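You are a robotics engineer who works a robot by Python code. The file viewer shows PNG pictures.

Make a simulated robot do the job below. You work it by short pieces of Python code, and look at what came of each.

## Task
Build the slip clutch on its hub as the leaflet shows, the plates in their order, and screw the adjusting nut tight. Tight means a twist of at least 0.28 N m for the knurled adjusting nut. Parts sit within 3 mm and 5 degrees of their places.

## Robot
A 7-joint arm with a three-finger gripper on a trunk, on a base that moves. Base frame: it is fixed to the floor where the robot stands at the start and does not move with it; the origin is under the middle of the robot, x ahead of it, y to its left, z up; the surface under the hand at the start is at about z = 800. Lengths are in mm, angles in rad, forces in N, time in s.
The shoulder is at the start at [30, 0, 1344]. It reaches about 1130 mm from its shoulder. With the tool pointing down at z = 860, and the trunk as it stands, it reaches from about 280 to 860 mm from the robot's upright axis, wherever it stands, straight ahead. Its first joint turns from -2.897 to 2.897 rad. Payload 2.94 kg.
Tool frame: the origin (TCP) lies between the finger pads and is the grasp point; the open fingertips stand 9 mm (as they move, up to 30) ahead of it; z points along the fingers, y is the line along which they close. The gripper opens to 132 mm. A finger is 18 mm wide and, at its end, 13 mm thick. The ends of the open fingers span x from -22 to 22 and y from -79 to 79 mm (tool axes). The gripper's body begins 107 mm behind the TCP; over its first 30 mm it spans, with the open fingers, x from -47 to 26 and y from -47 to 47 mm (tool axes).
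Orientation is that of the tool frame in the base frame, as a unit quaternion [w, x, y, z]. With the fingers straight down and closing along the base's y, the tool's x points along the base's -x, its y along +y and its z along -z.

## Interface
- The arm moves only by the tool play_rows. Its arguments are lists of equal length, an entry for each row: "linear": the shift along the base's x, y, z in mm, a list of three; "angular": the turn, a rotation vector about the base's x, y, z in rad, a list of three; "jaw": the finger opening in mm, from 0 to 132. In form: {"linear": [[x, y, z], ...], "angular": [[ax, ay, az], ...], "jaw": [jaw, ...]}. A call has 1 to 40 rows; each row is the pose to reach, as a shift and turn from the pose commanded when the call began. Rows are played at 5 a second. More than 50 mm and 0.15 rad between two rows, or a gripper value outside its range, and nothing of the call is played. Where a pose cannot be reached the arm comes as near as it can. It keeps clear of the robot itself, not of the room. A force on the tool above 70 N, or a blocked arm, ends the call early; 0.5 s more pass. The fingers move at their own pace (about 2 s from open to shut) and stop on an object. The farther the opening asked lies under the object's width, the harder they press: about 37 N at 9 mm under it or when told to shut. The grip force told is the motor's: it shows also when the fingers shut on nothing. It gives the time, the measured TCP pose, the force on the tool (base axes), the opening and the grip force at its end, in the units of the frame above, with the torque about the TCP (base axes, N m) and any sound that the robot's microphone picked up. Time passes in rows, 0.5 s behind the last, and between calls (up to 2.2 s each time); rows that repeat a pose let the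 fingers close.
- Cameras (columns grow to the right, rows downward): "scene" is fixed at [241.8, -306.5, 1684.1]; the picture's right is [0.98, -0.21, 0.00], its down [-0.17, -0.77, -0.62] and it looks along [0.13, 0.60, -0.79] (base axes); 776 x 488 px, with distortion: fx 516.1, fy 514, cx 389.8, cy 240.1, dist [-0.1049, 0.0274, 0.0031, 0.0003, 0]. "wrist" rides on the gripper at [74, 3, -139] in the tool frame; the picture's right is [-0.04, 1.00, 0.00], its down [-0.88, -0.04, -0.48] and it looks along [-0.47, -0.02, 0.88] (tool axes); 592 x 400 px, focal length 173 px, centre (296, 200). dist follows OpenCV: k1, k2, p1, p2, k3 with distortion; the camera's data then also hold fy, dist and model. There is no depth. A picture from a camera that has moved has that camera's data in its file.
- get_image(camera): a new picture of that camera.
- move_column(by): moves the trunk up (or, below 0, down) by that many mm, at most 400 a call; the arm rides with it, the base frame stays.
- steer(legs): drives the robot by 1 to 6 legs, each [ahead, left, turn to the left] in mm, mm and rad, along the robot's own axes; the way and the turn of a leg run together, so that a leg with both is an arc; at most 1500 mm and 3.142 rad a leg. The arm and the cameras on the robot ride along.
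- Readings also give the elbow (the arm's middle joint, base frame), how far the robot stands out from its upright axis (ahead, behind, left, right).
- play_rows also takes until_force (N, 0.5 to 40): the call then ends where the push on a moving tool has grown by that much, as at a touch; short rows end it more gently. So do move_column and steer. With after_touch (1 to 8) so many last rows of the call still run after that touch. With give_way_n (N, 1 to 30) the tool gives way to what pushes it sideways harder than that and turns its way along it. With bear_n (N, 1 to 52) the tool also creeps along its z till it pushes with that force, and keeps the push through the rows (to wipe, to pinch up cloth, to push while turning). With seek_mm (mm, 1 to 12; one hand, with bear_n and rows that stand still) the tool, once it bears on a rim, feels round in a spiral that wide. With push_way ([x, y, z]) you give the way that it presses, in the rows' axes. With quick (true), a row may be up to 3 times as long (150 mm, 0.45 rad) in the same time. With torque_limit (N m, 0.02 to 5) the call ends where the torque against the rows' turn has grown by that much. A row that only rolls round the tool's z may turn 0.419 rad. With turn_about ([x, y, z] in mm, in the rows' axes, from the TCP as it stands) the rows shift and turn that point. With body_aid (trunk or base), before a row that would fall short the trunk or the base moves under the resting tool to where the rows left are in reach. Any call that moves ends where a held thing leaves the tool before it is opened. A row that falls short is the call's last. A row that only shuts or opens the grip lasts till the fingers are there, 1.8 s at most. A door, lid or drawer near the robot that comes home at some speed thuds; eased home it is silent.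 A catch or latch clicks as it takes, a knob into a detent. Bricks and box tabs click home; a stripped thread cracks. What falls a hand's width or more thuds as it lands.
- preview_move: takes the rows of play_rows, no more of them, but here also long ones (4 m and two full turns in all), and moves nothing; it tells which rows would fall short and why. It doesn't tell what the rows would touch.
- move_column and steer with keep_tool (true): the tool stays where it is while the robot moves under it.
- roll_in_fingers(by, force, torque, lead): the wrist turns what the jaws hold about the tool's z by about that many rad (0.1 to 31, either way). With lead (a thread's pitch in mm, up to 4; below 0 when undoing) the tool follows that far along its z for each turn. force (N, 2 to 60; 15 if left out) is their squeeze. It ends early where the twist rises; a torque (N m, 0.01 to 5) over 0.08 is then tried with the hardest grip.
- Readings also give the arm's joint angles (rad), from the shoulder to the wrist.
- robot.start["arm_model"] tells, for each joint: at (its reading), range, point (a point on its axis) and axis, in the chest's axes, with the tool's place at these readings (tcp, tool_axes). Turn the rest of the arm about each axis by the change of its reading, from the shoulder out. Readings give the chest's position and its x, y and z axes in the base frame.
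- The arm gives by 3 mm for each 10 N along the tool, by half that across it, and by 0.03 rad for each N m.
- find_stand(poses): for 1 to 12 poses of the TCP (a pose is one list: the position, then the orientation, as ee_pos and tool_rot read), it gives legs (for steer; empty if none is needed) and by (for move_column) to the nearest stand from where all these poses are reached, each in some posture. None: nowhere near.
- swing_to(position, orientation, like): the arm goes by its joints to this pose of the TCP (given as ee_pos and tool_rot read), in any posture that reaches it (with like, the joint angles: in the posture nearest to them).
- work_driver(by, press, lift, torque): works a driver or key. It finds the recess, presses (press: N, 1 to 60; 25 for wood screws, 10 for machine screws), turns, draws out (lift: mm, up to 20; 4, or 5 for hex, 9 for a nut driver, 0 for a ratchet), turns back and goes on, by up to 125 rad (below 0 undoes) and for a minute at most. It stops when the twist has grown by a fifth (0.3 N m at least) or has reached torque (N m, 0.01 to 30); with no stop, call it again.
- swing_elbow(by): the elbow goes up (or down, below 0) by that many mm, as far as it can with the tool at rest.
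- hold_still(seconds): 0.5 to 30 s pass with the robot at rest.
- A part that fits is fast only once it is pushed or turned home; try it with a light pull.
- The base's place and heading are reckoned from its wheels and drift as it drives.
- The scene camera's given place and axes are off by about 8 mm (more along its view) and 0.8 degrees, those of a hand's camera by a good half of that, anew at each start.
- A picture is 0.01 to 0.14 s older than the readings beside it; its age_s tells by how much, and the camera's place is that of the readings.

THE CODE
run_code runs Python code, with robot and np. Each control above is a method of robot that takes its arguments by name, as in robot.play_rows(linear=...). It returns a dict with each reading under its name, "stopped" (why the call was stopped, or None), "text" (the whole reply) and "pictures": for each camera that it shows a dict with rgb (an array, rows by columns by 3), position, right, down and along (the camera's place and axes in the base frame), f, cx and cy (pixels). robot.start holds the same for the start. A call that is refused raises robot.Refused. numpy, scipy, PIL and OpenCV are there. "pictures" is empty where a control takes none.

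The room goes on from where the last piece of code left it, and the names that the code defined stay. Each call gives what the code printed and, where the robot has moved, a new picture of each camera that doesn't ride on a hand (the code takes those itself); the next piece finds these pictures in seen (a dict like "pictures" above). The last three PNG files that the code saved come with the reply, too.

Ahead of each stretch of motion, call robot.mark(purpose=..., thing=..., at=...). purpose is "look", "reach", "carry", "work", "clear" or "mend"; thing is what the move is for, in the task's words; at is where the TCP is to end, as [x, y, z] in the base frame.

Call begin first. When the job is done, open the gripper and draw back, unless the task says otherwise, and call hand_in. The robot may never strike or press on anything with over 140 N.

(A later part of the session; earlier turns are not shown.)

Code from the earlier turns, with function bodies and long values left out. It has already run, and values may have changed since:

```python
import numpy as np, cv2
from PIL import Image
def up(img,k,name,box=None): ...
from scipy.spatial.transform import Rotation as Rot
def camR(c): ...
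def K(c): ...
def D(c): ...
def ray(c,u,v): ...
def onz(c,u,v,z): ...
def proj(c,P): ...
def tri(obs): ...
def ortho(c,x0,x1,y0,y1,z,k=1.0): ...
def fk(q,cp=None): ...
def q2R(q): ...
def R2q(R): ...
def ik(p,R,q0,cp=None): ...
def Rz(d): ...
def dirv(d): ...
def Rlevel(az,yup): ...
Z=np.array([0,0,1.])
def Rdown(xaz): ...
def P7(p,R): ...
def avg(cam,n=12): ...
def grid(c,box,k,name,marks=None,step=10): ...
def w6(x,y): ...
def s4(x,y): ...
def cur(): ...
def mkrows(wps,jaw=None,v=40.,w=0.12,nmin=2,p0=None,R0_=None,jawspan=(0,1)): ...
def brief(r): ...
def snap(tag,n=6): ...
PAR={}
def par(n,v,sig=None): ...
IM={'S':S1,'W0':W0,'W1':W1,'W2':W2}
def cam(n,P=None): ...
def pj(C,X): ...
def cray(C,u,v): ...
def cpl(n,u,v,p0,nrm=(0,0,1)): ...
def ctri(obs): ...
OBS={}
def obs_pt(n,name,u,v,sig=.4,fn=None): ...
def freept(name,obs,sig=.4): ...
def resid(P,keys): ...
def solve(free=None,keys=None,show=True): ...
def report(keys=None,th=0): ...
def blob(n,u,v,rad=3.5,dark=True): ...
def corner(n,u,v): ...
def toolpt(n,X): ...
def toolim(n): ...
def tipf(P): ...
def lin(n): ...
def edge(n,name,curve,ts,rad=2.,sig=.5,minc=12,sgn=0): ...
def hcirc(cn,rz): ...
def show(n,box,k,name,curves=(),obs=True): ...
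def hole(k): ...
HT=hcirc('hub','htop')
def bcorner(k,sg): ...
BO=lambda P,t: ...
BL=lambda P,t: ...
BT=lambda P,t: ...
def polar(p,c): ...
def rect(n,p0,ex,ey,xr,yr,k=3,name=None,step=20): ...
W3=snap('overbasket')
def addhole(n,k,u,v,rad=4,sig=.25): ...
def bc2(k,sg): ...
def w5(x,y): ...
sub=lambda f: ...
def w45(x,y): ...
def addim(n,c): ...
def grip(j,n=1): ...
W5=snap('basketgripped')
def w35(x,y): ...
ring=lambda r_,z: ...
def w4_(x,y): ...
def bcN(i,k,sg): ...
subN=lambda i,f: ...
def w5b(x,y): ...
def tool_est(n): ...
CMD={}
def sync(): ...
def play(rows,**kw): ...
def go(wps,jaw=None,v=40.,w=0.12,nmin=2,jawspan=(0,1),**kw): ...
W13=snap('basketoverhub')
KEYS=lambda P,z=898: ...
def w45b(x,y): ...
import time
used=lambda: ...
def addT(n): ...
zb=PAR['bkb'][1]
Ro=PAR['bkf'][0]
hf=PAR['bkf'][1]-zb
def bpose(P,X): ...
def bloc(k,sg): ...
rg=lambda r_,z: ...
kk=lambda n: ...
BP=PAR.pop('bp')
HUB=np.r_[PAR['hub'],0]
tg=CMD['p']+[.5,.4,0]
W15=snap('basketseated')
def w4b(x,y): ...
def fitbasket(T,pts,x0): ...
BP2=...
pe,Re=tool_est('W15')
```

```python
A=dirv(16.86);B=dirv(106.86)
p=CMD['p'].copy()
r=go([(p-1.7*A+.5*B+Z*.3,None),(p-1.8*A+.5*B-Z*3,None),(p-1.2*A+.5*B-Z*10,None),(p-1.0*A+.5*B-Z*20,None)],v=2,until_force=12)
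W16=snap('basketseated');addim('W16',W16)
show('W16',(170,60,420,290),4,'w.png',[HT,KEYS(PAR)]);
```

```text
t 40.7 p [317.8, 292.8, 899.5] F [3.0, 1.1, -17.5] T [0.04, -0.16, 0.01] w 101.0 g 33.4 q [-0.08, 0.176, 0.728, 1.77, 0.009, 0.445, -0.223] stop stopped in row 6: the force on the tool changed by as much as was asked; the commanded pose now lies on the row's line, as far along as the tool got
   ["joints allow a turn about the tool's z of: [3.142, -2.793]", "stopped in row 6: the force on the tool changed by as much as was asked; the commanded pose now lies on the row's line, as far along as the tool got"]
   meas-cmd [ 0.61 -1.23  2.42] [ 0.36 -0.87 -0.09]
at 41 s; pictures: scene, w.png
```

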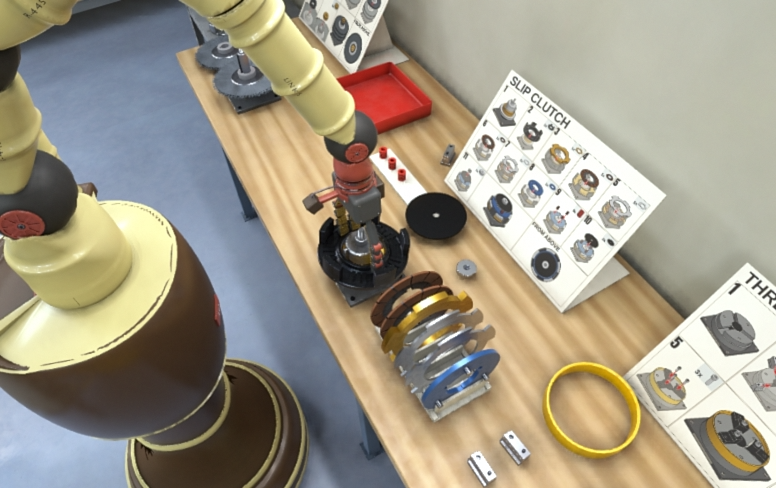

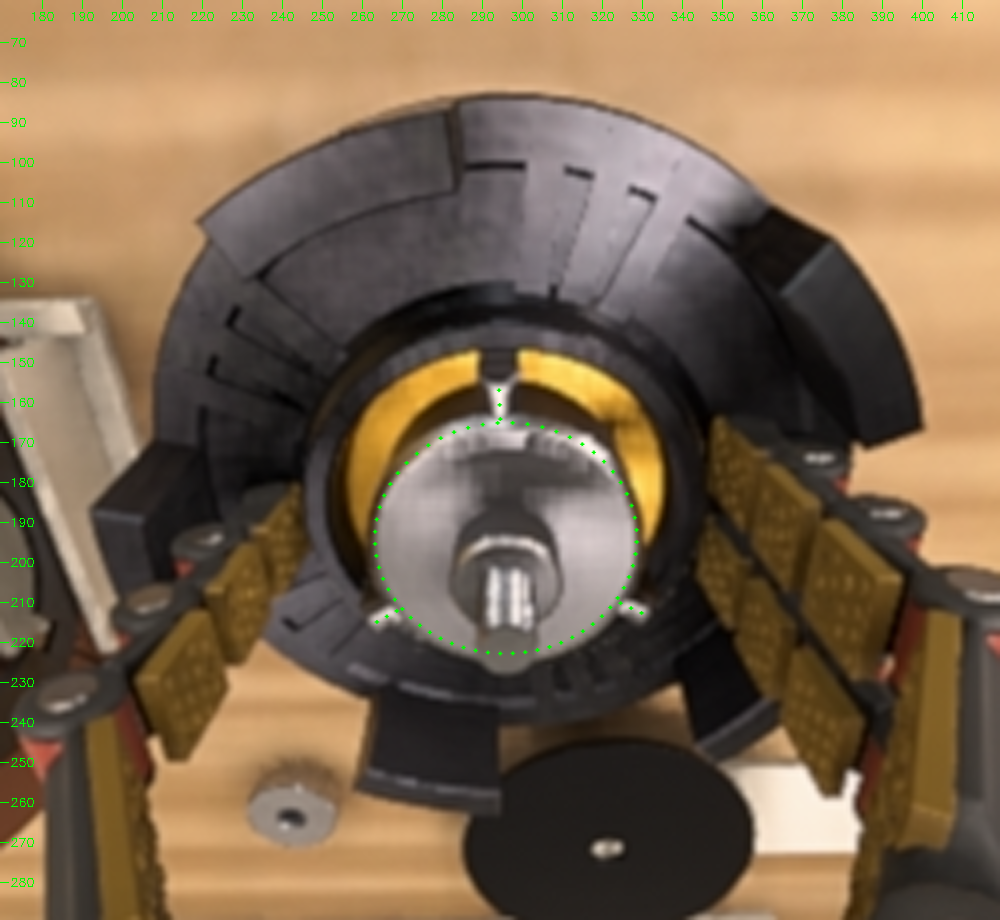

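```python
addT('W16')
BP3=fitbasket('T16',[(k,sg,w4b(*xy)) for k,sg,xy in[(1,-1,(926,428)),(1,1,(834,236)),(2,-1,(444,109)),(2,1,(196,220)),(3,-1,(91,510)),(4,1,(501,815)),(4,-1,(356,788)),(0,-1,(713,762))]],BP2)
for it in range(2):
    edge('W16','ht',HT,np.r_[-30:0:8,30:60:8,90:180:8,215:300:8],minc=20,rad=2.5)
    solve(free=['dp_W16'],keys=kk('W16'),show=False)
pe,Re=tool_est('W16');print(pe,cur()[0],PAR['dp_W16'])
for a in(17,107,197,287):
    X=pe+Re@bpose({'bp':BP3},np.r_[43.8*dirv(a)[:2],0])[0];print(a,polar(X,PAR['hub']),X[2])
S3=avg('scene',8)
Image.fromarray(np.hstack([grid(W16,(230,120,360,245),7,None),grid(S3,(305,190,430,315),7,None)])).save('a.png')
```

```text
bp [0.12, -0.36, 35.65, 0.0, 0.13, -0.0] +- [0.14, 0.14, 0.27, 0.0, 0.0, 0.0]
[(('T16', 'c1-1'), 2, 0.45), (('T16', 'c11'), 2, 0.17), (('T16', 'c2-1'), 2, 0.11), (('T16', 'c21'), 2, 0.13), (('T16', 'c3-1'), 2, 0.38), (('T16', 'c41'), 2, 0.65), (('T16', 'c4-1'), 2, 0.49), (('T16', 'c0-1'), 2, 0.86), (('T16', 'bo'), 14, 0.71)]
[ 0.05  7.53 -0.18]
[317.71 293.64 896.82] [317.8 292.8 899.5] [ 0.35 -0.05 -1.28 -0.    0.   -0.  ]
17 (42.8, 16.8) 855.9929354490517
107 (43.6, 108.0) 861.1228670417908
197 (44.2, -162.7) 866.3532385299368
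287 (44.0, -73.9) 861.2233069371978
at 41 s; pictures: a.png
```

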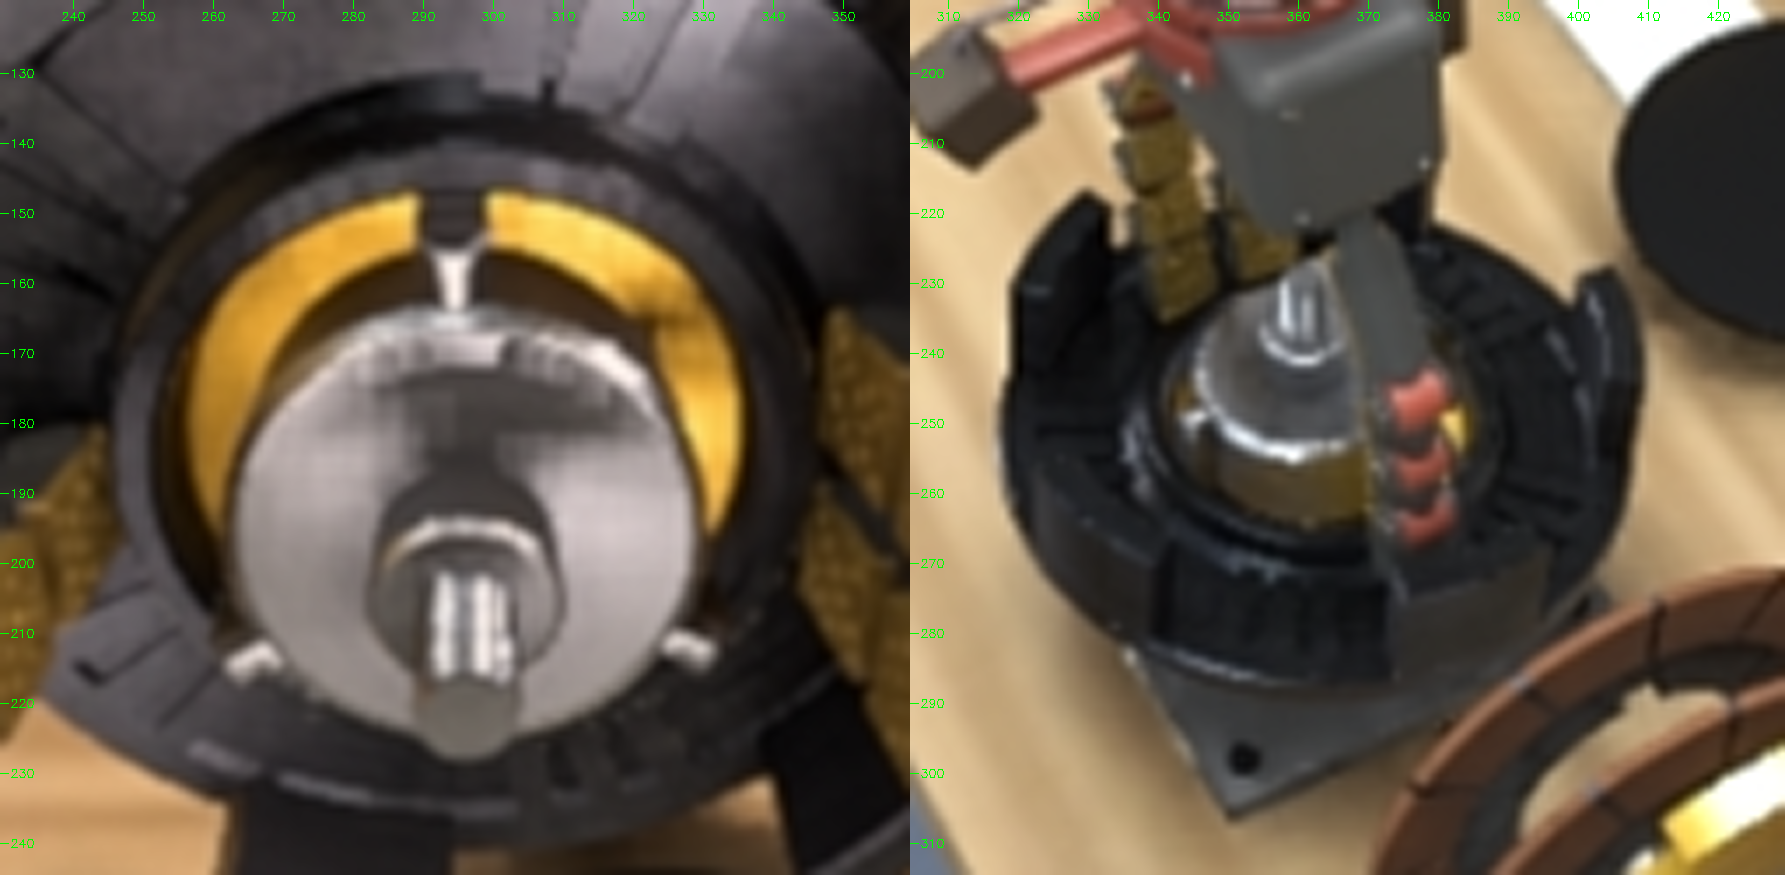

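```python
sync()
def rows_about(piv,steps,p=None):
    # steps: list of (rotvec, shift of the pivot, jaw)
    p=CMD['p'] if p is None else p
    lin=[(piv+np.array(s_)+Rot.from_rotvec(w_).apply(p-piv)-p).tolist() for w_,s_,j in steps]
    return dict(linear=lin,angular=[list(map(float,w_)) for w_,s_,j in steps],jaw=[float(j) for w_,s_,j in steps])
piv=HUB-43*A+Z*866.5
steps=[(-B*np.radians(a),-Z*d,0) for a,d in[(1,0),(2.2,0),(3.4,.3),(4.4,1),(5,2.5),(5.3,4),(5.5,5)]]
r=play(rows_about(piv,steps,pe))
W17=snap('basketlevel');addim('W17',W17)
show('W17',(170,60,420,290),4,'w.png',[HT,KEYS(PAR)]);
```

```text
t 43.0 p [314.6, 291.0, 904.4] F [0.4, 0.7, 0.5] T [-0.02, 0.0, 0.02] w 79.9 g 2.7 q [-0.07, 0.119, 0.757, 1.824, 0.054, 0.335, -0.271] stop stopped in row 7: the held thing left the tool; the commanded pose is now the measured one
   ["joints allow a turn about the tool's z of: [3.316, -2.618]", 'stopped in row 7: the held thing left the tool; the commanded pose is now the measured one']
   meas-cmd [-0.86 -1.09  2.77] [-0.18 -0.73 -0.23]
at 43 s; pictures: scene, w.png
```

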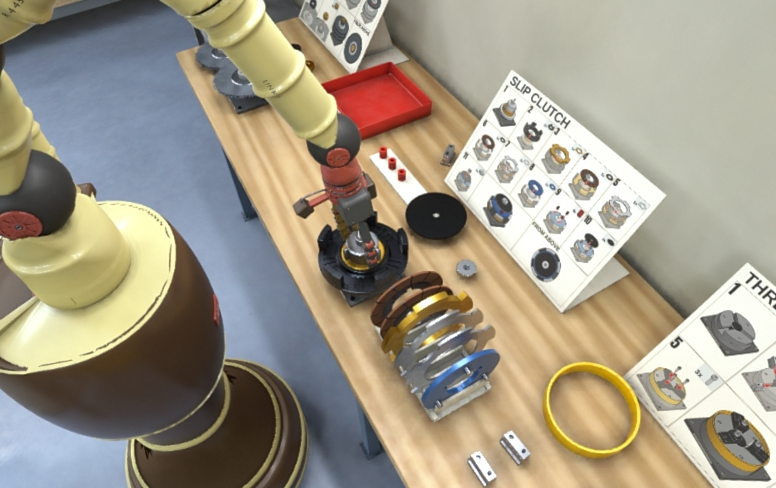

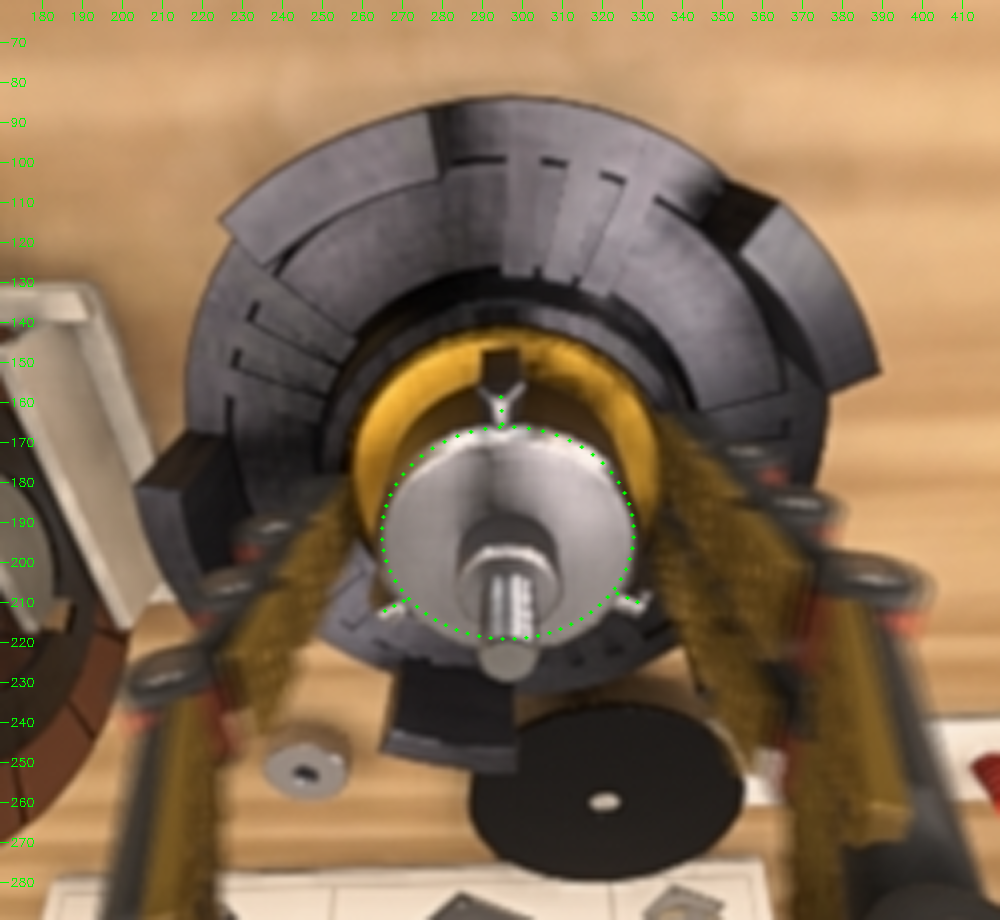

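```python
sync()
robot.mark(purpose='clear',thing='clutch basket',at=(HUB+Z*990).tolist())
r=grip(92)
sync()
W17=snap('basketlevel');addim('W17',W17)
S3=avg('scene',8);addim('S3',S3)
par('bk4',PAR['hub']);par('bka4',[74.]);par('bkz4',[847.5])
def bc4(k,sg): return lambda P:np.array([[*(P['bk4']+P['bkf'][0]*dirv(P['bka4'][0]+72*k+sg*P['bkf'][3])[:2]),P['bkz4'][0]+hf]])
show('W17',(170,60,420,290),5,'w.png',[HT,KEYS(PAR)]+[bc4(k,s_)(PAR) for k in range(5) for s_ in(1,-1)]);
```

```text
t 44.9 p [313.6, 295.2, 905.6] F [0.6, -0.1, 0.5] T [0.0, 0.02, 0.01] w 92.1 g 0.1 q [-0.073, 0.119, 0.757, 1.822, 0.068, 0.342, -0.288] stop None
   ['mean force: [-0.31, -0.01, 0.06]', "joints allow a turn about the tool's z of: [3.142, -2.618]"]
   meas-cmd [-1.   4.2  1.2] [0.31 0.16 0.36]
at 45 s; pictures: scene, w.png
```

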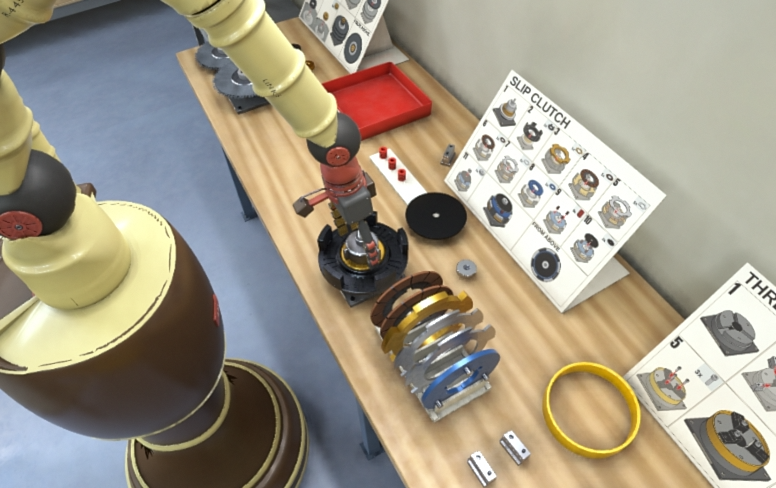

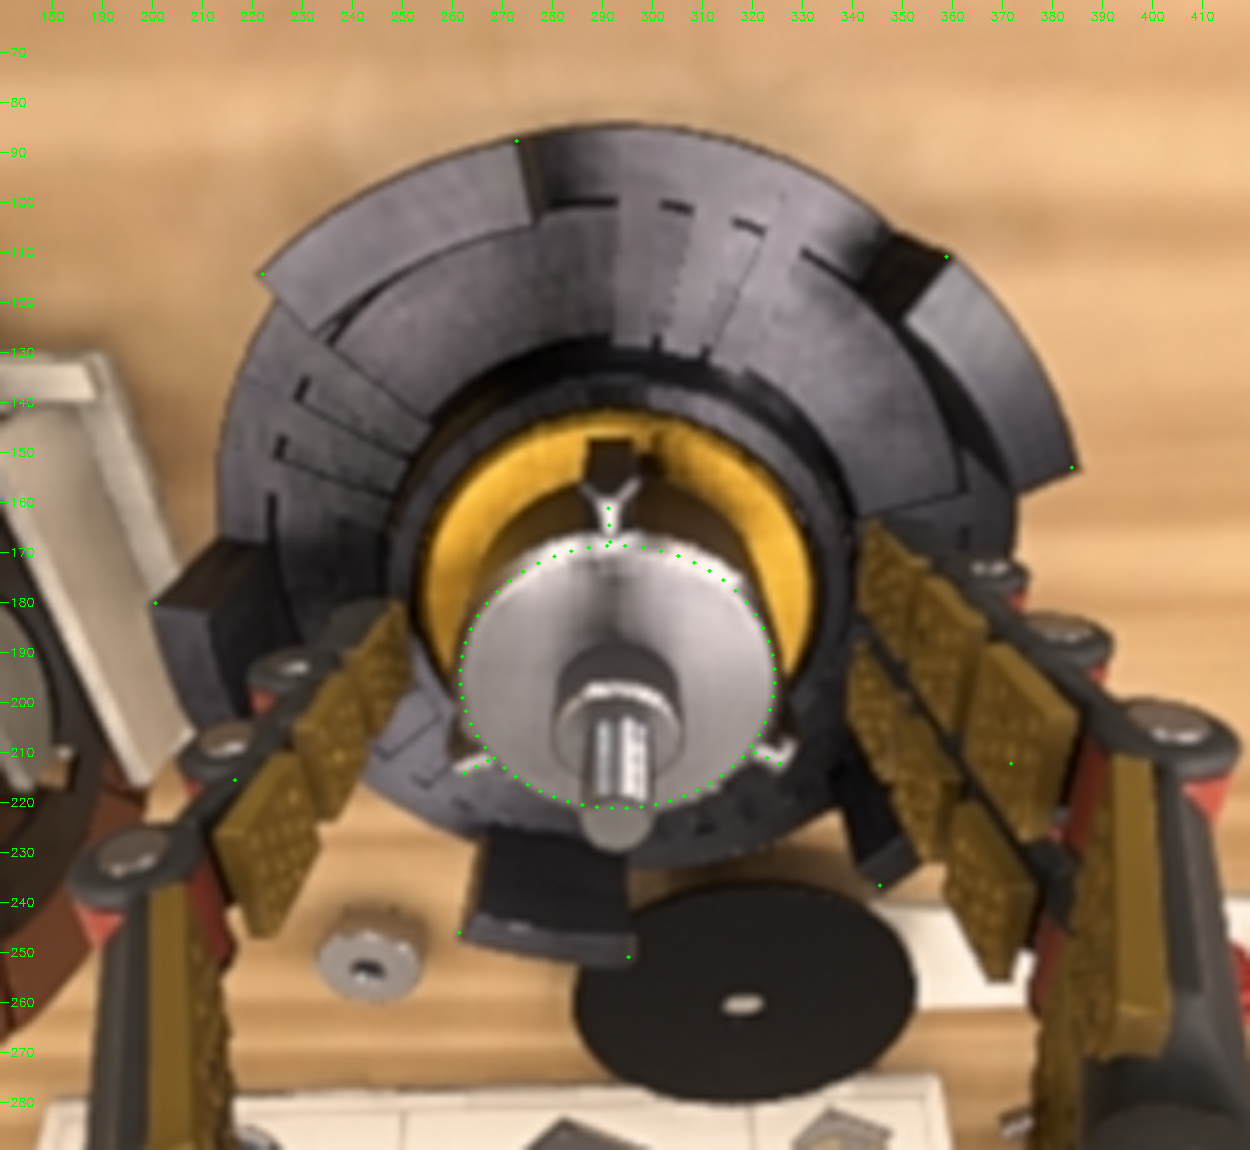

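```python
for k,sg,xy in[(1,-1,(1081,469)),(1,1,(953,256)),(2,-1,(516,138)),(2,1,(255,272)),(3,-1,(153,603)),(4,1,(634,968)),(4,-1,(458,939)),(0,-1,(880,892))]:
    obs_pt('W17','c%d%d'%(k,sg),*w5b(*xy),.5,bc4(k,sg))
for it in range(2):
    edge('W17','ht',HT,np.r_[-30:0:8,30:60:8,90:180:8,215:300:8],minc=20,rad=2.5)
    solve(free=['dp_W17','bk4','bka4','bkz4'],keys=kk('W17'),show=bool(it))
report(kk('W17'))
def ab(X): X=np.atleast_2d(X);return np.round(np.stack([(X-HUB)@A,(X-HUB)@B,X[:,2]],1),1)
for nm,o in dict(gnp=[('W2',118.5,192.5),('S',412,306),('W1',248,161.5)],gnm=[('W2',111,195),('S',416,311),('W1',242,163)],gfp=[('W2',149.5,226.5),('S',444,290.5)],gfm=[('W2',143,228),('S',447.5,295.5)],
   s1n=[('W2',96.5,200.5),('S',425.5,325.5)],s1f=[('W2',129,233),('S',458,309.5)],s2n=[('W2',78,207.5),('S',438,344.5)],s2f=[('W2',111,239),('S',470.5,327)],
   f1g=[('W2',167.5,171),('S',391,287.5)],f1h=[('W2',181.5,196),('S',411.5,275.5)],f2g=[('W2',148.5,178),('S',402,302.5)],f2h=[('W2',162.5,202.5),('S',422.5,290.5)]).items():
    X,e=ctri(o);print(nm,ab(X),e)
grid(W13,(0,100,230,280),6,'a.png');
```

```text
dp_W17 [0.04, 0.05, -0.64, -0.0, 0.0, 0.0] +- [0.35, 0.35, 0.39, 0.0, 0.0, 0.0]
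bk4 [317.94, 293.63] +- [0.3, 0.24]
bka4 [74.01] +- [0.21]
bkz4 [849.07] +- [0.5]
[(('W17', 'c1-1'), 2, 0.18), (('W17', 'c11'), 2, 0.15), (('W17', 'c2-1'), 2, 0.12), (('W17', 'c21'), 2, 0.47), (('W17', 'c3-1'), 2, 0.64), (('W17', 'c41'), 2, 0.85), (('W17', 'c4-1'), 2, 0.05), (('W17', 'c0-1'), 2, 0.52), (('W17', 'ht'), 24, 0.43)]
gnp [[ -14.9 -210.4  975.2]] [array([0. , 0.2]), array([ 0.5, -0.2]), array([-0.1, -0.6])]
gnm [[ -15.4 -222.   976.4]] [array([-0.1,  0.2]), array([0.1, 0.1]), array([ 0.1, -0.2])]
gfp [[  45.3 -210.6  975. ]] [array([-0.3, -0.8]), array([ 0.7, -0.5])]
gfm [[  44.4 -221.6  975.5]] [array([-0.2, -0.6]), array([ 0.5, -0.4])]
s1n [[ -15.4 -250.2  974.7]] [array([-0. , -0.1]), array([ 0.1, -0. ])]
s1f [[  45.3 -251.   974.4]] [array([-0.3, -0.8]), array([ 0.7, -0.5])]
s2n [[ -15.5 -286.7  973.8]] [array([-0.1, -0.3]), array([ 0.3, -0.1])]
s2f [[  44.8 -286.6  975. ]] [array([-0.4, -1.1]), array([ 1. , -0.7])]
f1g [[ -17.7 -148.1  948. ]] [array([-0.2, -0.7]), array([ 0.5, -0.2])]
f1h [[  21.9 -148.2  955.2]] [array([-0.2, -0.6]), array([ 0.5, -0.3])]
f2g [[ -17.2 -182.5  947.8]] [array([-0.1, -0.2]), array([ 0.1, -0.1])]
f2h [[  22.  -183.2  955.4]] [array([-0.2, -0.5]), array([ 0.4, -0.2])]
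at 45 s; pictures: a.png
```

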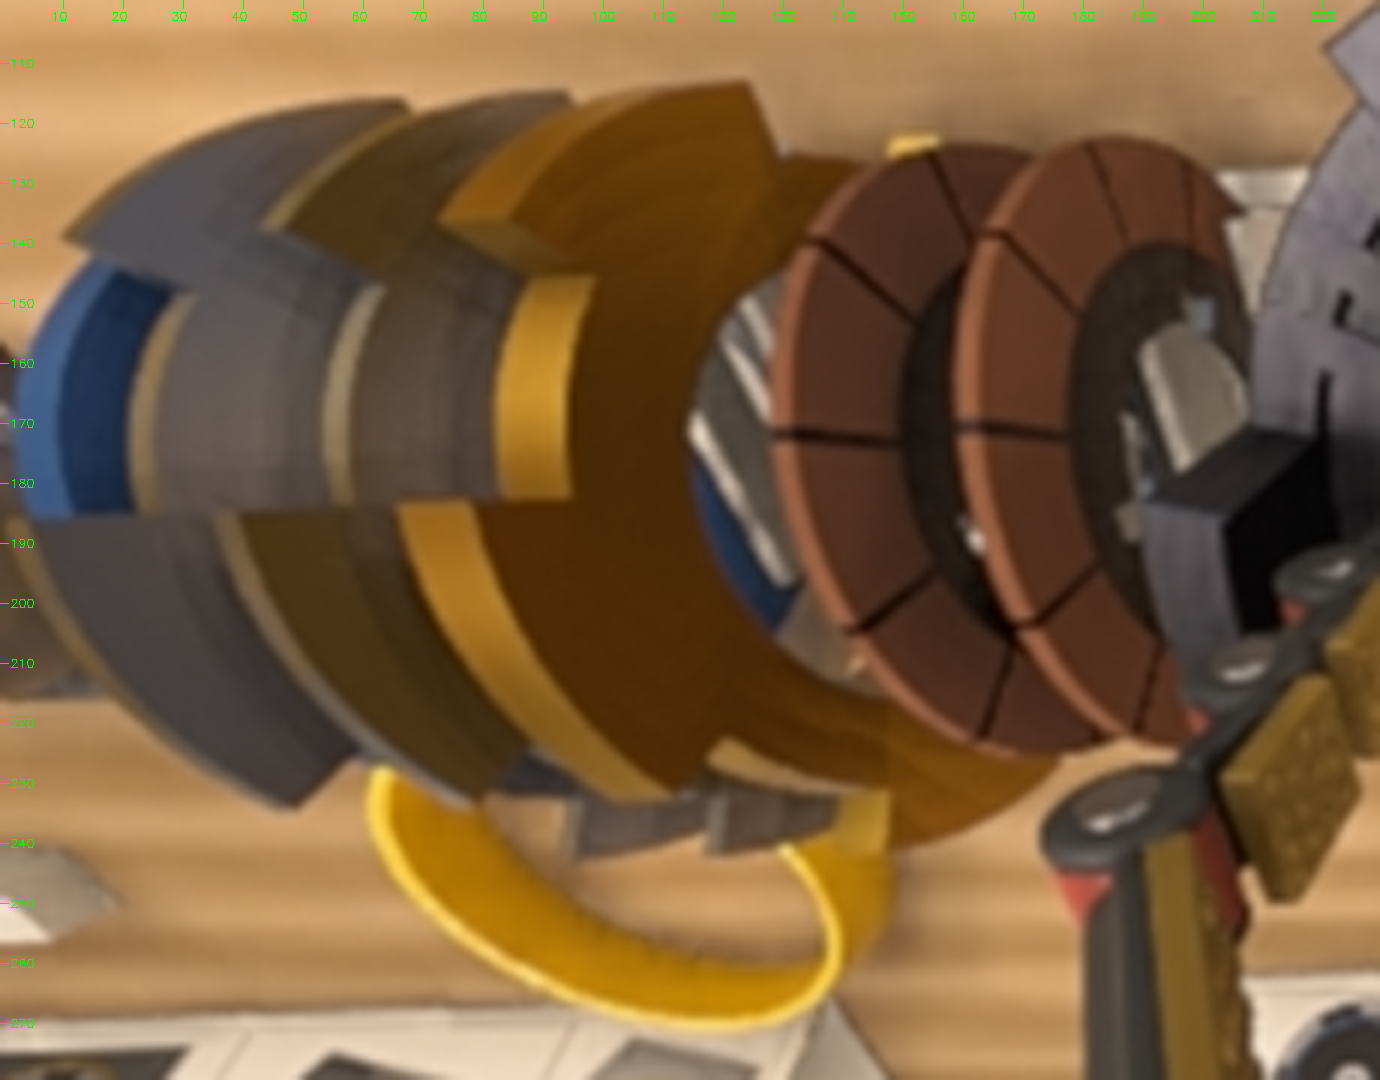

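```python
ORG=HUB.copy()
def PLT(n,P,r_,phi,w_):
    a,b,z,sp,l1,l2=P[n];phi=np.radians(np.atleast_1d(phi)+sp)
    loc=np.outer(-r_*np.sin(phi),A)+np.outer(r_*np.cos(phi),Z)+w_*B
    return ORG+a*A+b*B+z*Z+Rot.from_rotvec(np.radians(l1)*A+np.radians(l2)*Z).apply(loc)
sg_=[10,10,10,3,.7,.7]
par('go',[15,-216,892,0,0,0],sg_);par('s1',[15,-252,892,0,0,0],sg_);par('s2',[15,-288,892,0,0,0],sg_)
par('f1',[15,-147,881,0,0,0],[10,10,10,10,.7,.7]);par('f2',[15,-182.5,881,0,0,0],[10,10,10,10,.7,.7]);par('bl',[15,-323,881,0,0,0],sg_)
par('lug',[88.5,75.5,52,20],[3,3,5,2]);par('th',[12,4,5,8],[2,1,1.5,2]);par('fr',[75,31.5,50],[3,2,5]);par('blr',[75,31.5,55],[3,2,5])
TH=dict(go=0,s1=1,s2=1,f1=2,f2=2,bl=3)
def lugpt(pl,k,sg,face,ri=0): return lambda P:PLT(pl,P,P['lug'][ri],72*k+sg*P['lug'][3],face*P['th'][TH[pl]]/2)
def addlug(n,conv,L,sig=.6):
    for pl,k,sg,face,ri,xy in L: obs_pt(n,'%s%d%d%d%d'%(pl,k,sg,face,ri),*conv(*xy),sig,lugpt(pl,k,sg,face,ri))
def cv(x0,y0,k): return lambda x,y:(x0+x/k-.5,y0+y/k-.5)
addlug('W13',cv(0,100,6),[('go',0,1,1,0,(472,503)),('go',0,1,-1,0,(398,506)),('go',0,-1,1,0,(672,795)),('go',0,-1,-1,0,(622,799)),('go',1,-1,1,0,(510,222)),('go',1,-1,-1,0,(438,218)),('go',1,1,1,0,(748,80)),('go',0,1,1,1,(572,498)),('go',1,-1,1,1,(596,275)),('go',-1,1,1,0,(889,850)),('go',-1,1,1,1,(889,790)),
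 ('s1',0,1,1,0,(238,512)),('s1',0,1,-1,0,(215,513)),('s1',0,-1,1,0,(478,805)),('s1',1,-1,-1,0,(262,226)),('s1',1,1,1,0,(567,90)),('s1',-1,1,1,0,(727,855)),
 ('s2',0,1,1,0,(27,519)),('s2',0,1,-1,0,(8,520)),('s2',0,-1,1,0,(298,806)),('s2',1,-1,-1,0,(62,237)),('s2',1,1,1,0,(405,97)),('s2',-1,1,1,0,(580,858))])
addlug('W2',cv(65,120,8),[('go',0,1,1,0,(432,583)),('go',0,1,-1,0,(372,601)),('go',0,-1,1,0,(680,855)),('go',0,-1,-1,0,(630,868)),('go',1,-1,-1,0,(347,347)),('go',1,1,1,0,(581,167)),('go',0,1,1,1,(517,574)),('s1',0,1,-1,0,(243,651)),('s1',0,-1,1,0,(521,908)),('s2',1,-1,-1,0,(77,458)),('s2',0,-1,1,0,(376,957)),('s1',1,-1,-1,0,(217,401))])
addlug('S',cv(360,260,8),[('go',0,1,1,0,(418,375)),('go',0,1,-1,0,(447,413)),('go',0,-1,1,0,(677,248)),('go',0,-1,-1,0,(705,286)),('go',-1,1,1,0,(830,243)),('go',-1,1,-1,0,(858,281)),('go',1,1,-1,0,(203,752)),('s1',0,-1,1,0,(786,396)),('s1',-1,1,1,0,(937,383)),('s2',0,1,1,0,(622,677)),('s2',0,-1,1,0,(887,533)),('s2',-1,1,1,0,(1036,515))])
addlug('W1',cv(190,110,10),[('go',1,1,1,0,(553,155)),('s1',1,1,1,0,(393,219)),('s2',1,1,1,0,(256,271)),('go',-1,1,-1,0,(758,903)),('go',0,1,-1,0,(527,536)),('s2',0,1,-1,0,(221,645))],.8)
def arc(pl,pn,ri,face): return lambda P,t:PLT(pl,P,P[pn][ri],t,face*P['th'][TH[pl]]/2)
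def groove(pl,phi,face): return lambda P:PLT(pl,P,P['fr'][0],phi,face*P['th'][2]/2)
PL=['go','s1','s2','f1','f2','bl','lug','th','fr','blr']
rk=lambda:[k for k in OBS if k[1][:2] in('go','s1','s2','f1','f2','bl') and k[1] not in('bl',)]
solve(free=PL,keys=rk());report(rk(),.6)
cs=[arc('go','lug',2,1),arc('f1','fr',0,1),arc('f2','fr',0,1),arc('f1','fr',1,1),arc('f1','fr',2,1),arc('bl','blr',0,-1)]
show('W13',(0,100,230,280),6,'a.png',cs);
show('S',(360,260,510,430),7,'b.png',[arc('s2','lug',2,-1),arc('f1','fr',0,1),arc('f2','fr',0,1),arc('f1','fr',1,-1),arc('bl','blr',0,-1),arc('bl','blr',1,-1)]);
```

```text
go [14.89, -216.84, 891.73, 0.09, -0.37, 0.1] +- [0.28, 0.5, 0.35, 0.21, 0.38, 0.26]
s1 [15.06, -251.76, 890.83, 0.03, 0.24, 0.33] +- [0.43, 0.79, 0.53, 0.3, 0.5, 0.42]
s2 [15.0, -286.88, 890.5, 0.15, 0.41, 0.35] +- [0.39, 0.77, 0.4, 0.28, 0.5, 0.39]
f1 [15.0, -147.0, 881.0, -0.0, 0.0, -0.0] +- [10.0, 10.0, 10.0, 10.0, 0.7, 0.7]
f2 [15.0, -182.5, 881.0, 0.0, -0.0, 0.0] +- [10.0, 10.0, 10.0, 10.0, 0.7, 0.7]
bl [15.0, -323.0, 881.0, -0.0, -0.0, 0.0] +- [10.0, 10.0, 10.0, 3.0, 0.7, 0.7]
lug [88.59, 74.57, 52.0, 19.95] +- [0.21, 0.39, 5.0, 0.09]
th [11.67, 3.88, 5.0, 8.0] +- [0.37, 0.41, 1.5, 2.0]
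fr [75.0, 31.5, 50.0] +- [3.0, 2.0, 5.0]
blr [75.0, 31.5, 55.0] +- [3.0, 2.0, 5.0]
[(('W13', 'go0-110'), 2, 0.68), (('W13', 'go0-1-10'), 2, 0.67), (('W13', 'go1-110'), 2, 0.65), (('W2', 'go0-110'), 2, 0.64), (('W2', 's10-110'), 2, 0.79), (('W2', 's20-110'), 2, 1.28), (('S', 'go01-10'), 2, 0.63)]
at 45 s; pictures: a.png, b.png
```

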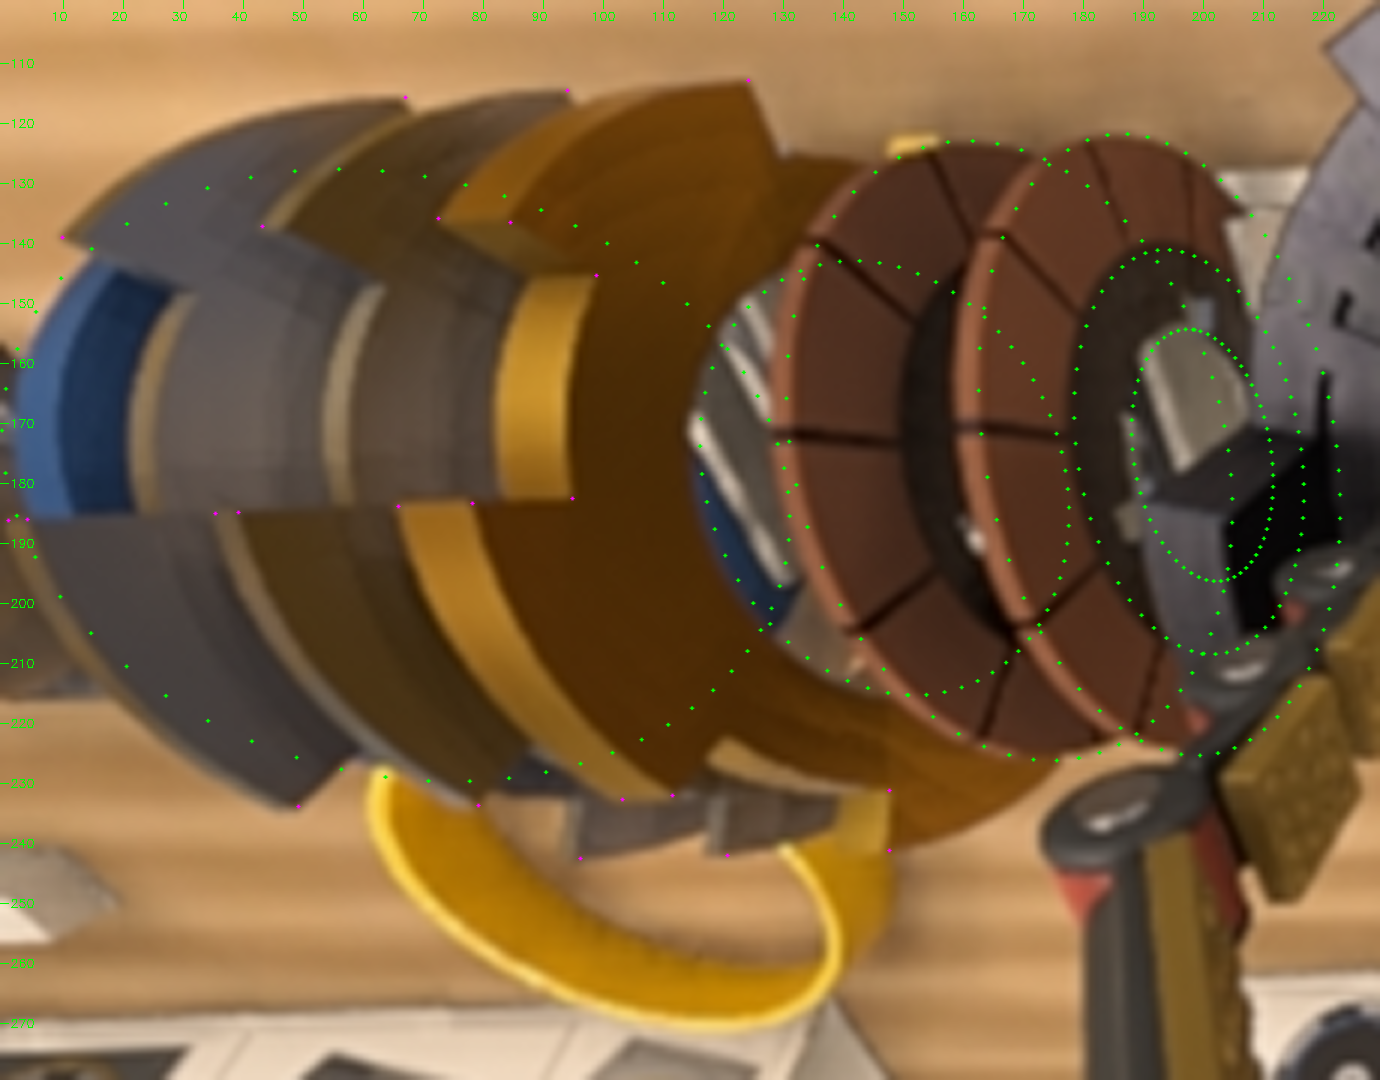

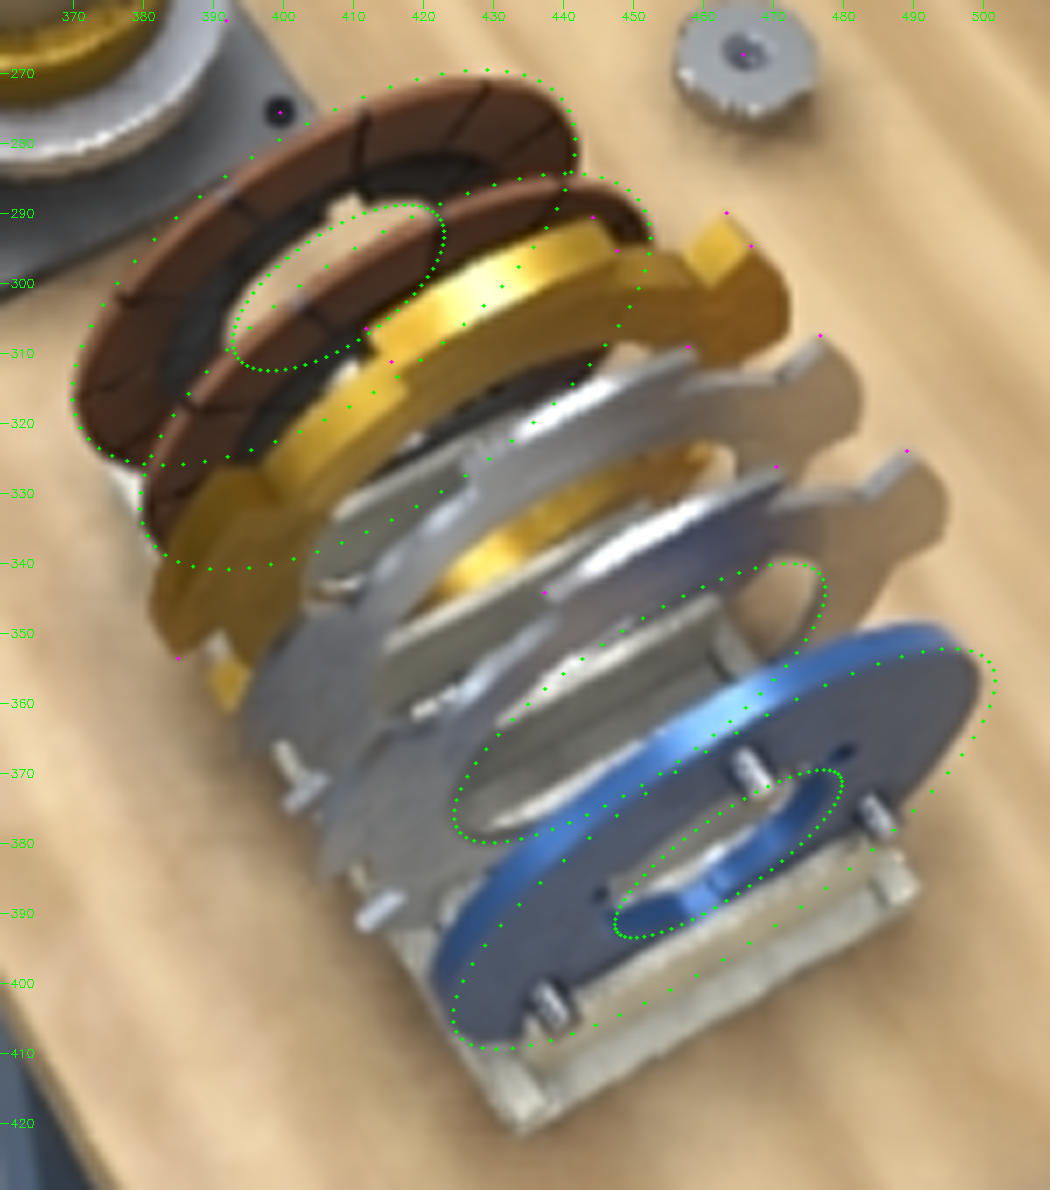

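```python
PAR['f1'][2]=PAR['f2'][2]=879.5;PAR['bl'][:3]=[14,-322,880]
for it in range(3):
    R_=2.5 if it==0 else 1.5
    edge('W13','f1o',arc('f1','fr',0,1),np.r_[100:135:6],rad=R_);edge('W13','f1l',arc('f1','fr',2,1),np.r_[-10:130:10],rad=R_,minc=8);edge('W13','f1m',arc('f1','fr',0,-1),np.r_[5:70:6],rad=R_,minc=10)
    edge('W13','f2m',arc('f2','fr',0,-1),np.r_[-30:75:6],rad=R_,minc=10);edge('W13','f2o',arc('f2','fr',0,1),np.r_[95:120:5,-60:-45:5],rad=R_)
    edge('W2','f1o',arc('f1','fr',0,1),np.r_[95:140:6],rad=R_);edge('W2','f1m',arc('f1','fr',0,-1),np.r_[10:70:6],rad=R_,minc=10);edge('W2','f1l',arc('f1','fr',2,1),np.r_[-10:130:10],rad=R_,minc=8);edge('W2','f2m',arc('f2','fr',0,-1),np.r_[-30:40:6],rad=R_,minc=10)
    edge('S','f1o',arc('f1','fr',0,1),np.r_[-70:70:7],rad=R_);edge('S','f1m',arc('f1','fr',0,-1),np.r_[-100:-85:5,95:130:6],rad=R_);edge('S','f2o',arc('f2','fr',0,1),np.r_[-10:25:5,70:85:5],rad=R_,minc=8)
    edge('S','f1b',arc('f1','fr',1,-1),np.r_[-60:-15:6,18:90:6],rad=R_,minc=20)
    edge('W13','gob',arc('go','lug',2,1),np.r_[-35:15:5,45:75:6],rad=R_,minc=8);edge('S','s2b',arc('s2','lug',2,-1),np.r_[-100:-50:6],rad=R_,minc=8)
    edge('S','blo',arc('bl','blr',0,1),np.r_[-55:-10:6,10:70:6],rad=R_);edge('S','blm',arc('bl','blr',0,-1),np.r_[-125:-75:6,115:135:5],rad=R_)
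    edge('W13','blm',arc('bl','blr',0,-1),np.r_[24:52:4],rad=R_);edge('W2','blm',arc('bl','blr',0,-1),np.r_[24:52:4],rad=R_);edge('W1','blm',arc('bl','blr',0,-1),np.r_[-10:70:6],rad=R_)
    edge('W0','blm',arc('bl','blr',0,1),np.r_[-50:50:8],rad=R_)
    solve(free=PL,keys=rk(),show=False)
for k in [k for k in OBS if k[0] in('W14','W15','W16')]:OBS.pop(k)
t=time.time()
solve(free=used(),show=['he_t','he_r','hub','base','flange','htop','bk4','bka4','bkz4']+PL);report(th=.65);print(time.time()-t)
show('S',(360,260,510,430),7,'b.png',[arc('s2','lug',2,-1),arc('f1','fr',0,1),arc('f2','fr',0,1),arc('f1','fr',1,-1),arc('bl','blr',0,-1),arc('bl','blr',1,-1)]);
```

```text
he_t [-1.52, 0.89, 1.01] +- [0.42, 0.58, 1.32]
he_r [-0.0032, 0.0045, -0.0016] +- [0.0019, 0.0016, 0.0017]
hub [318.77, 293.63] +- [0.69, 0.46]
base [76.06, 16.82, 812.71] +- [0.19, 0.16, 1.41]
flange [59.19, 847.75] +- [0.18, 1.55]
htop [29.98, 898.02] +- [0.11, 1.38]
bk4 [318.16, 293.56] +- [0.73, 0.51]
bka4 [73.98] +- [0.23]
bkz4 [849.37] +- [1.44]
go [14.97, -217.16, 892.31, 0.11, -0.58, -0.08] +- [0.89, 0.85, 1.43, 0.23, 0.39, 0.27]
s1 [14.97, -251.47, 891.44, -0.07, 0.28, 0.29] +- [0.98, 1.06, 1.49, 0.32, 0.5, 0.42]
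s2 [14.3, -284.91, 891.23, -0.34, 1.43, 0.3] +- [0.97, 0.9, 1.46, 0.27, 0.4, 0.38]
f1 [14.56, -147.19, 881.14, -6.04, 0.33, 0.11] +- [0.81, 0.66, 1.42, 3.73, 0.31, 0.28]
f2 [14.86, -182.25, 880.9, -1.52, 0.05, 0.02] +- [0.89, 0.95, 1.49, 9.75, 0.52, 0.41]
bl [13.83, -321.73, 880.78, 0.02, 0.21, -0.02] +- [1.02, 0.91, 1.6, 3.0, 0.42, 0.22]
lug [88.6, 74.45, 53.28, 20.0] +- [0.28, 0.41, 0.28, 0.08]
th [11.46, 3.19, 4.06, 8.69] +- [0.37, 0.37, 0.38, 0.88]
fr [74.43, 33.27, 51.41] +- [0.45, 0.56, 0.43]
blr [73.81, 31.5, 55.0] +- [0.67, 2.0, 5.0]
[(('S', 'stud'), 2, 1.07), (('S', 'ht'), 24, 0.78), (('W1', 'bf4a'), 2, 0.65), (('S', 'bf3b'), 2, 0.72), (('W17', 'c41'), 2, 0.84), (('W13', 'go0-1-10'), 2, 0.72), (('W13', 'go-1110'), 2, 0.74), (('W2', 's20-110'), 2, 1.05), (('S', 's2-1110'), 2, 0.69)]
16.19861936569214
at 45 s; pictures: b.png
```

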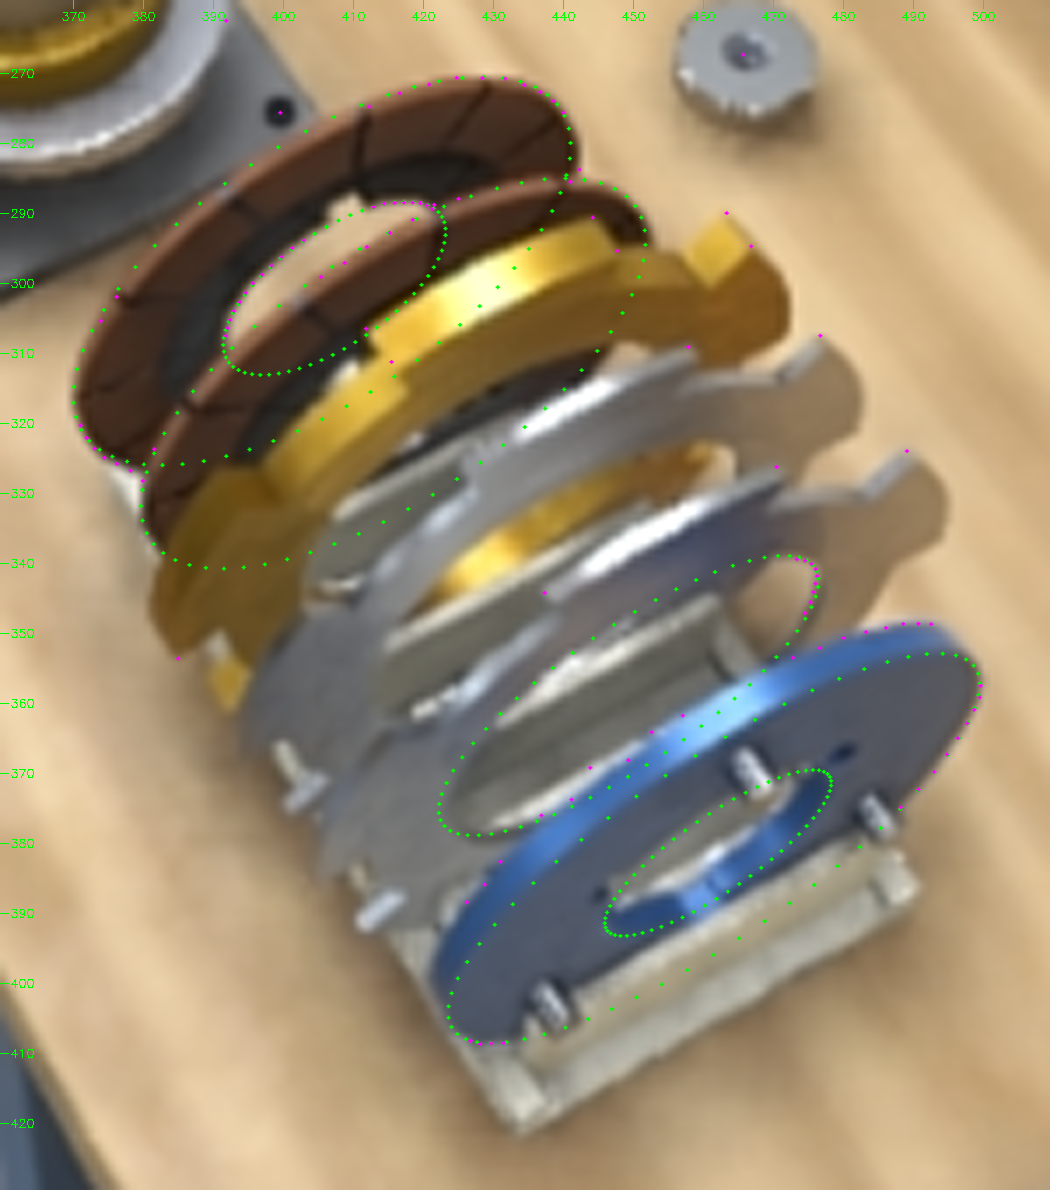

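```python
addT('W3');addT('W5')
for (ur,vr),(ul,vl),rr in [(w5(742,563),w5(415,645),(787-703)/10),(w5(778,624),w5(382,718),(830-728)/10),(w5(828,712),w5(340,822),(893-764)/10)]:
    for e in(0,1):
        a=cpl('T3',ur,vr,[22+e,0,0],[1,0,0]);b=cpl('T3',ul,vl,[9+e,0,0],[1,0,0]);C=cam('T3');dep=(a-C['p'])@C['R'][:,2]
        print(e,a,b,'radius',round(rr*dep/172.7,1))
for nm,(x,y),X in[('tipR pad',(660,521),21.6),('tipR back',(722,525),21.6),('pad1 end R',(685,560),21.6),('tipL pad',(503,590),8.6),('tipL back',(440,595),8.6),('pad3 top L',(440,795),8.6),('pad3 top R',(735,680),21.6)]:
    print(nm,cpl('T3',*w5(x,y),[X,0,0],[1,0,0]))
Image.fromarray(np.hstack([grid(W5,(240,150,390,300),6,None),grid(W3,(230,150,380,300),6,None)])).save('a.png')
grid(IM['S2'],(290,60,350,160),12,'b.png');
```

```text
0 [22.   27.73  0.59] [  9.   -29.74   0.59] radius 7.1
1 [23.   27.22 -2.17] [ 10.   -29.25  -1.61] radius 7.0
0 [ 22.    28.56 -25.36] [  9.   -30.42 -25.57] radius 7.3
1 [ 23.    28.03 -27.61] [ 10.   -29.91 -27.36] radius 7.2
0 [ 22.    29.16 -51.17] [  9.   -30.46 -51.75] radius 7.6
1 [ 23.    28.62 -52.91] [ 10.   -29.95 -53.12] radius 7.4
tipR pad [21.6  16.07 27.58]
tipR back [21.6  27.7  23.42]
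pad1 end R [21.6  18.47  4.31]
tipL pad [  8.6  -16.07  26.96]
tipL back [  8.6  -28.82  25.5 ]
pad3 top L [  8.6  -18.78 -46.  ]
pad3 top R [ 21.6   19.85 -41.45]
at 45 s; pictures: a.png, b.png
```

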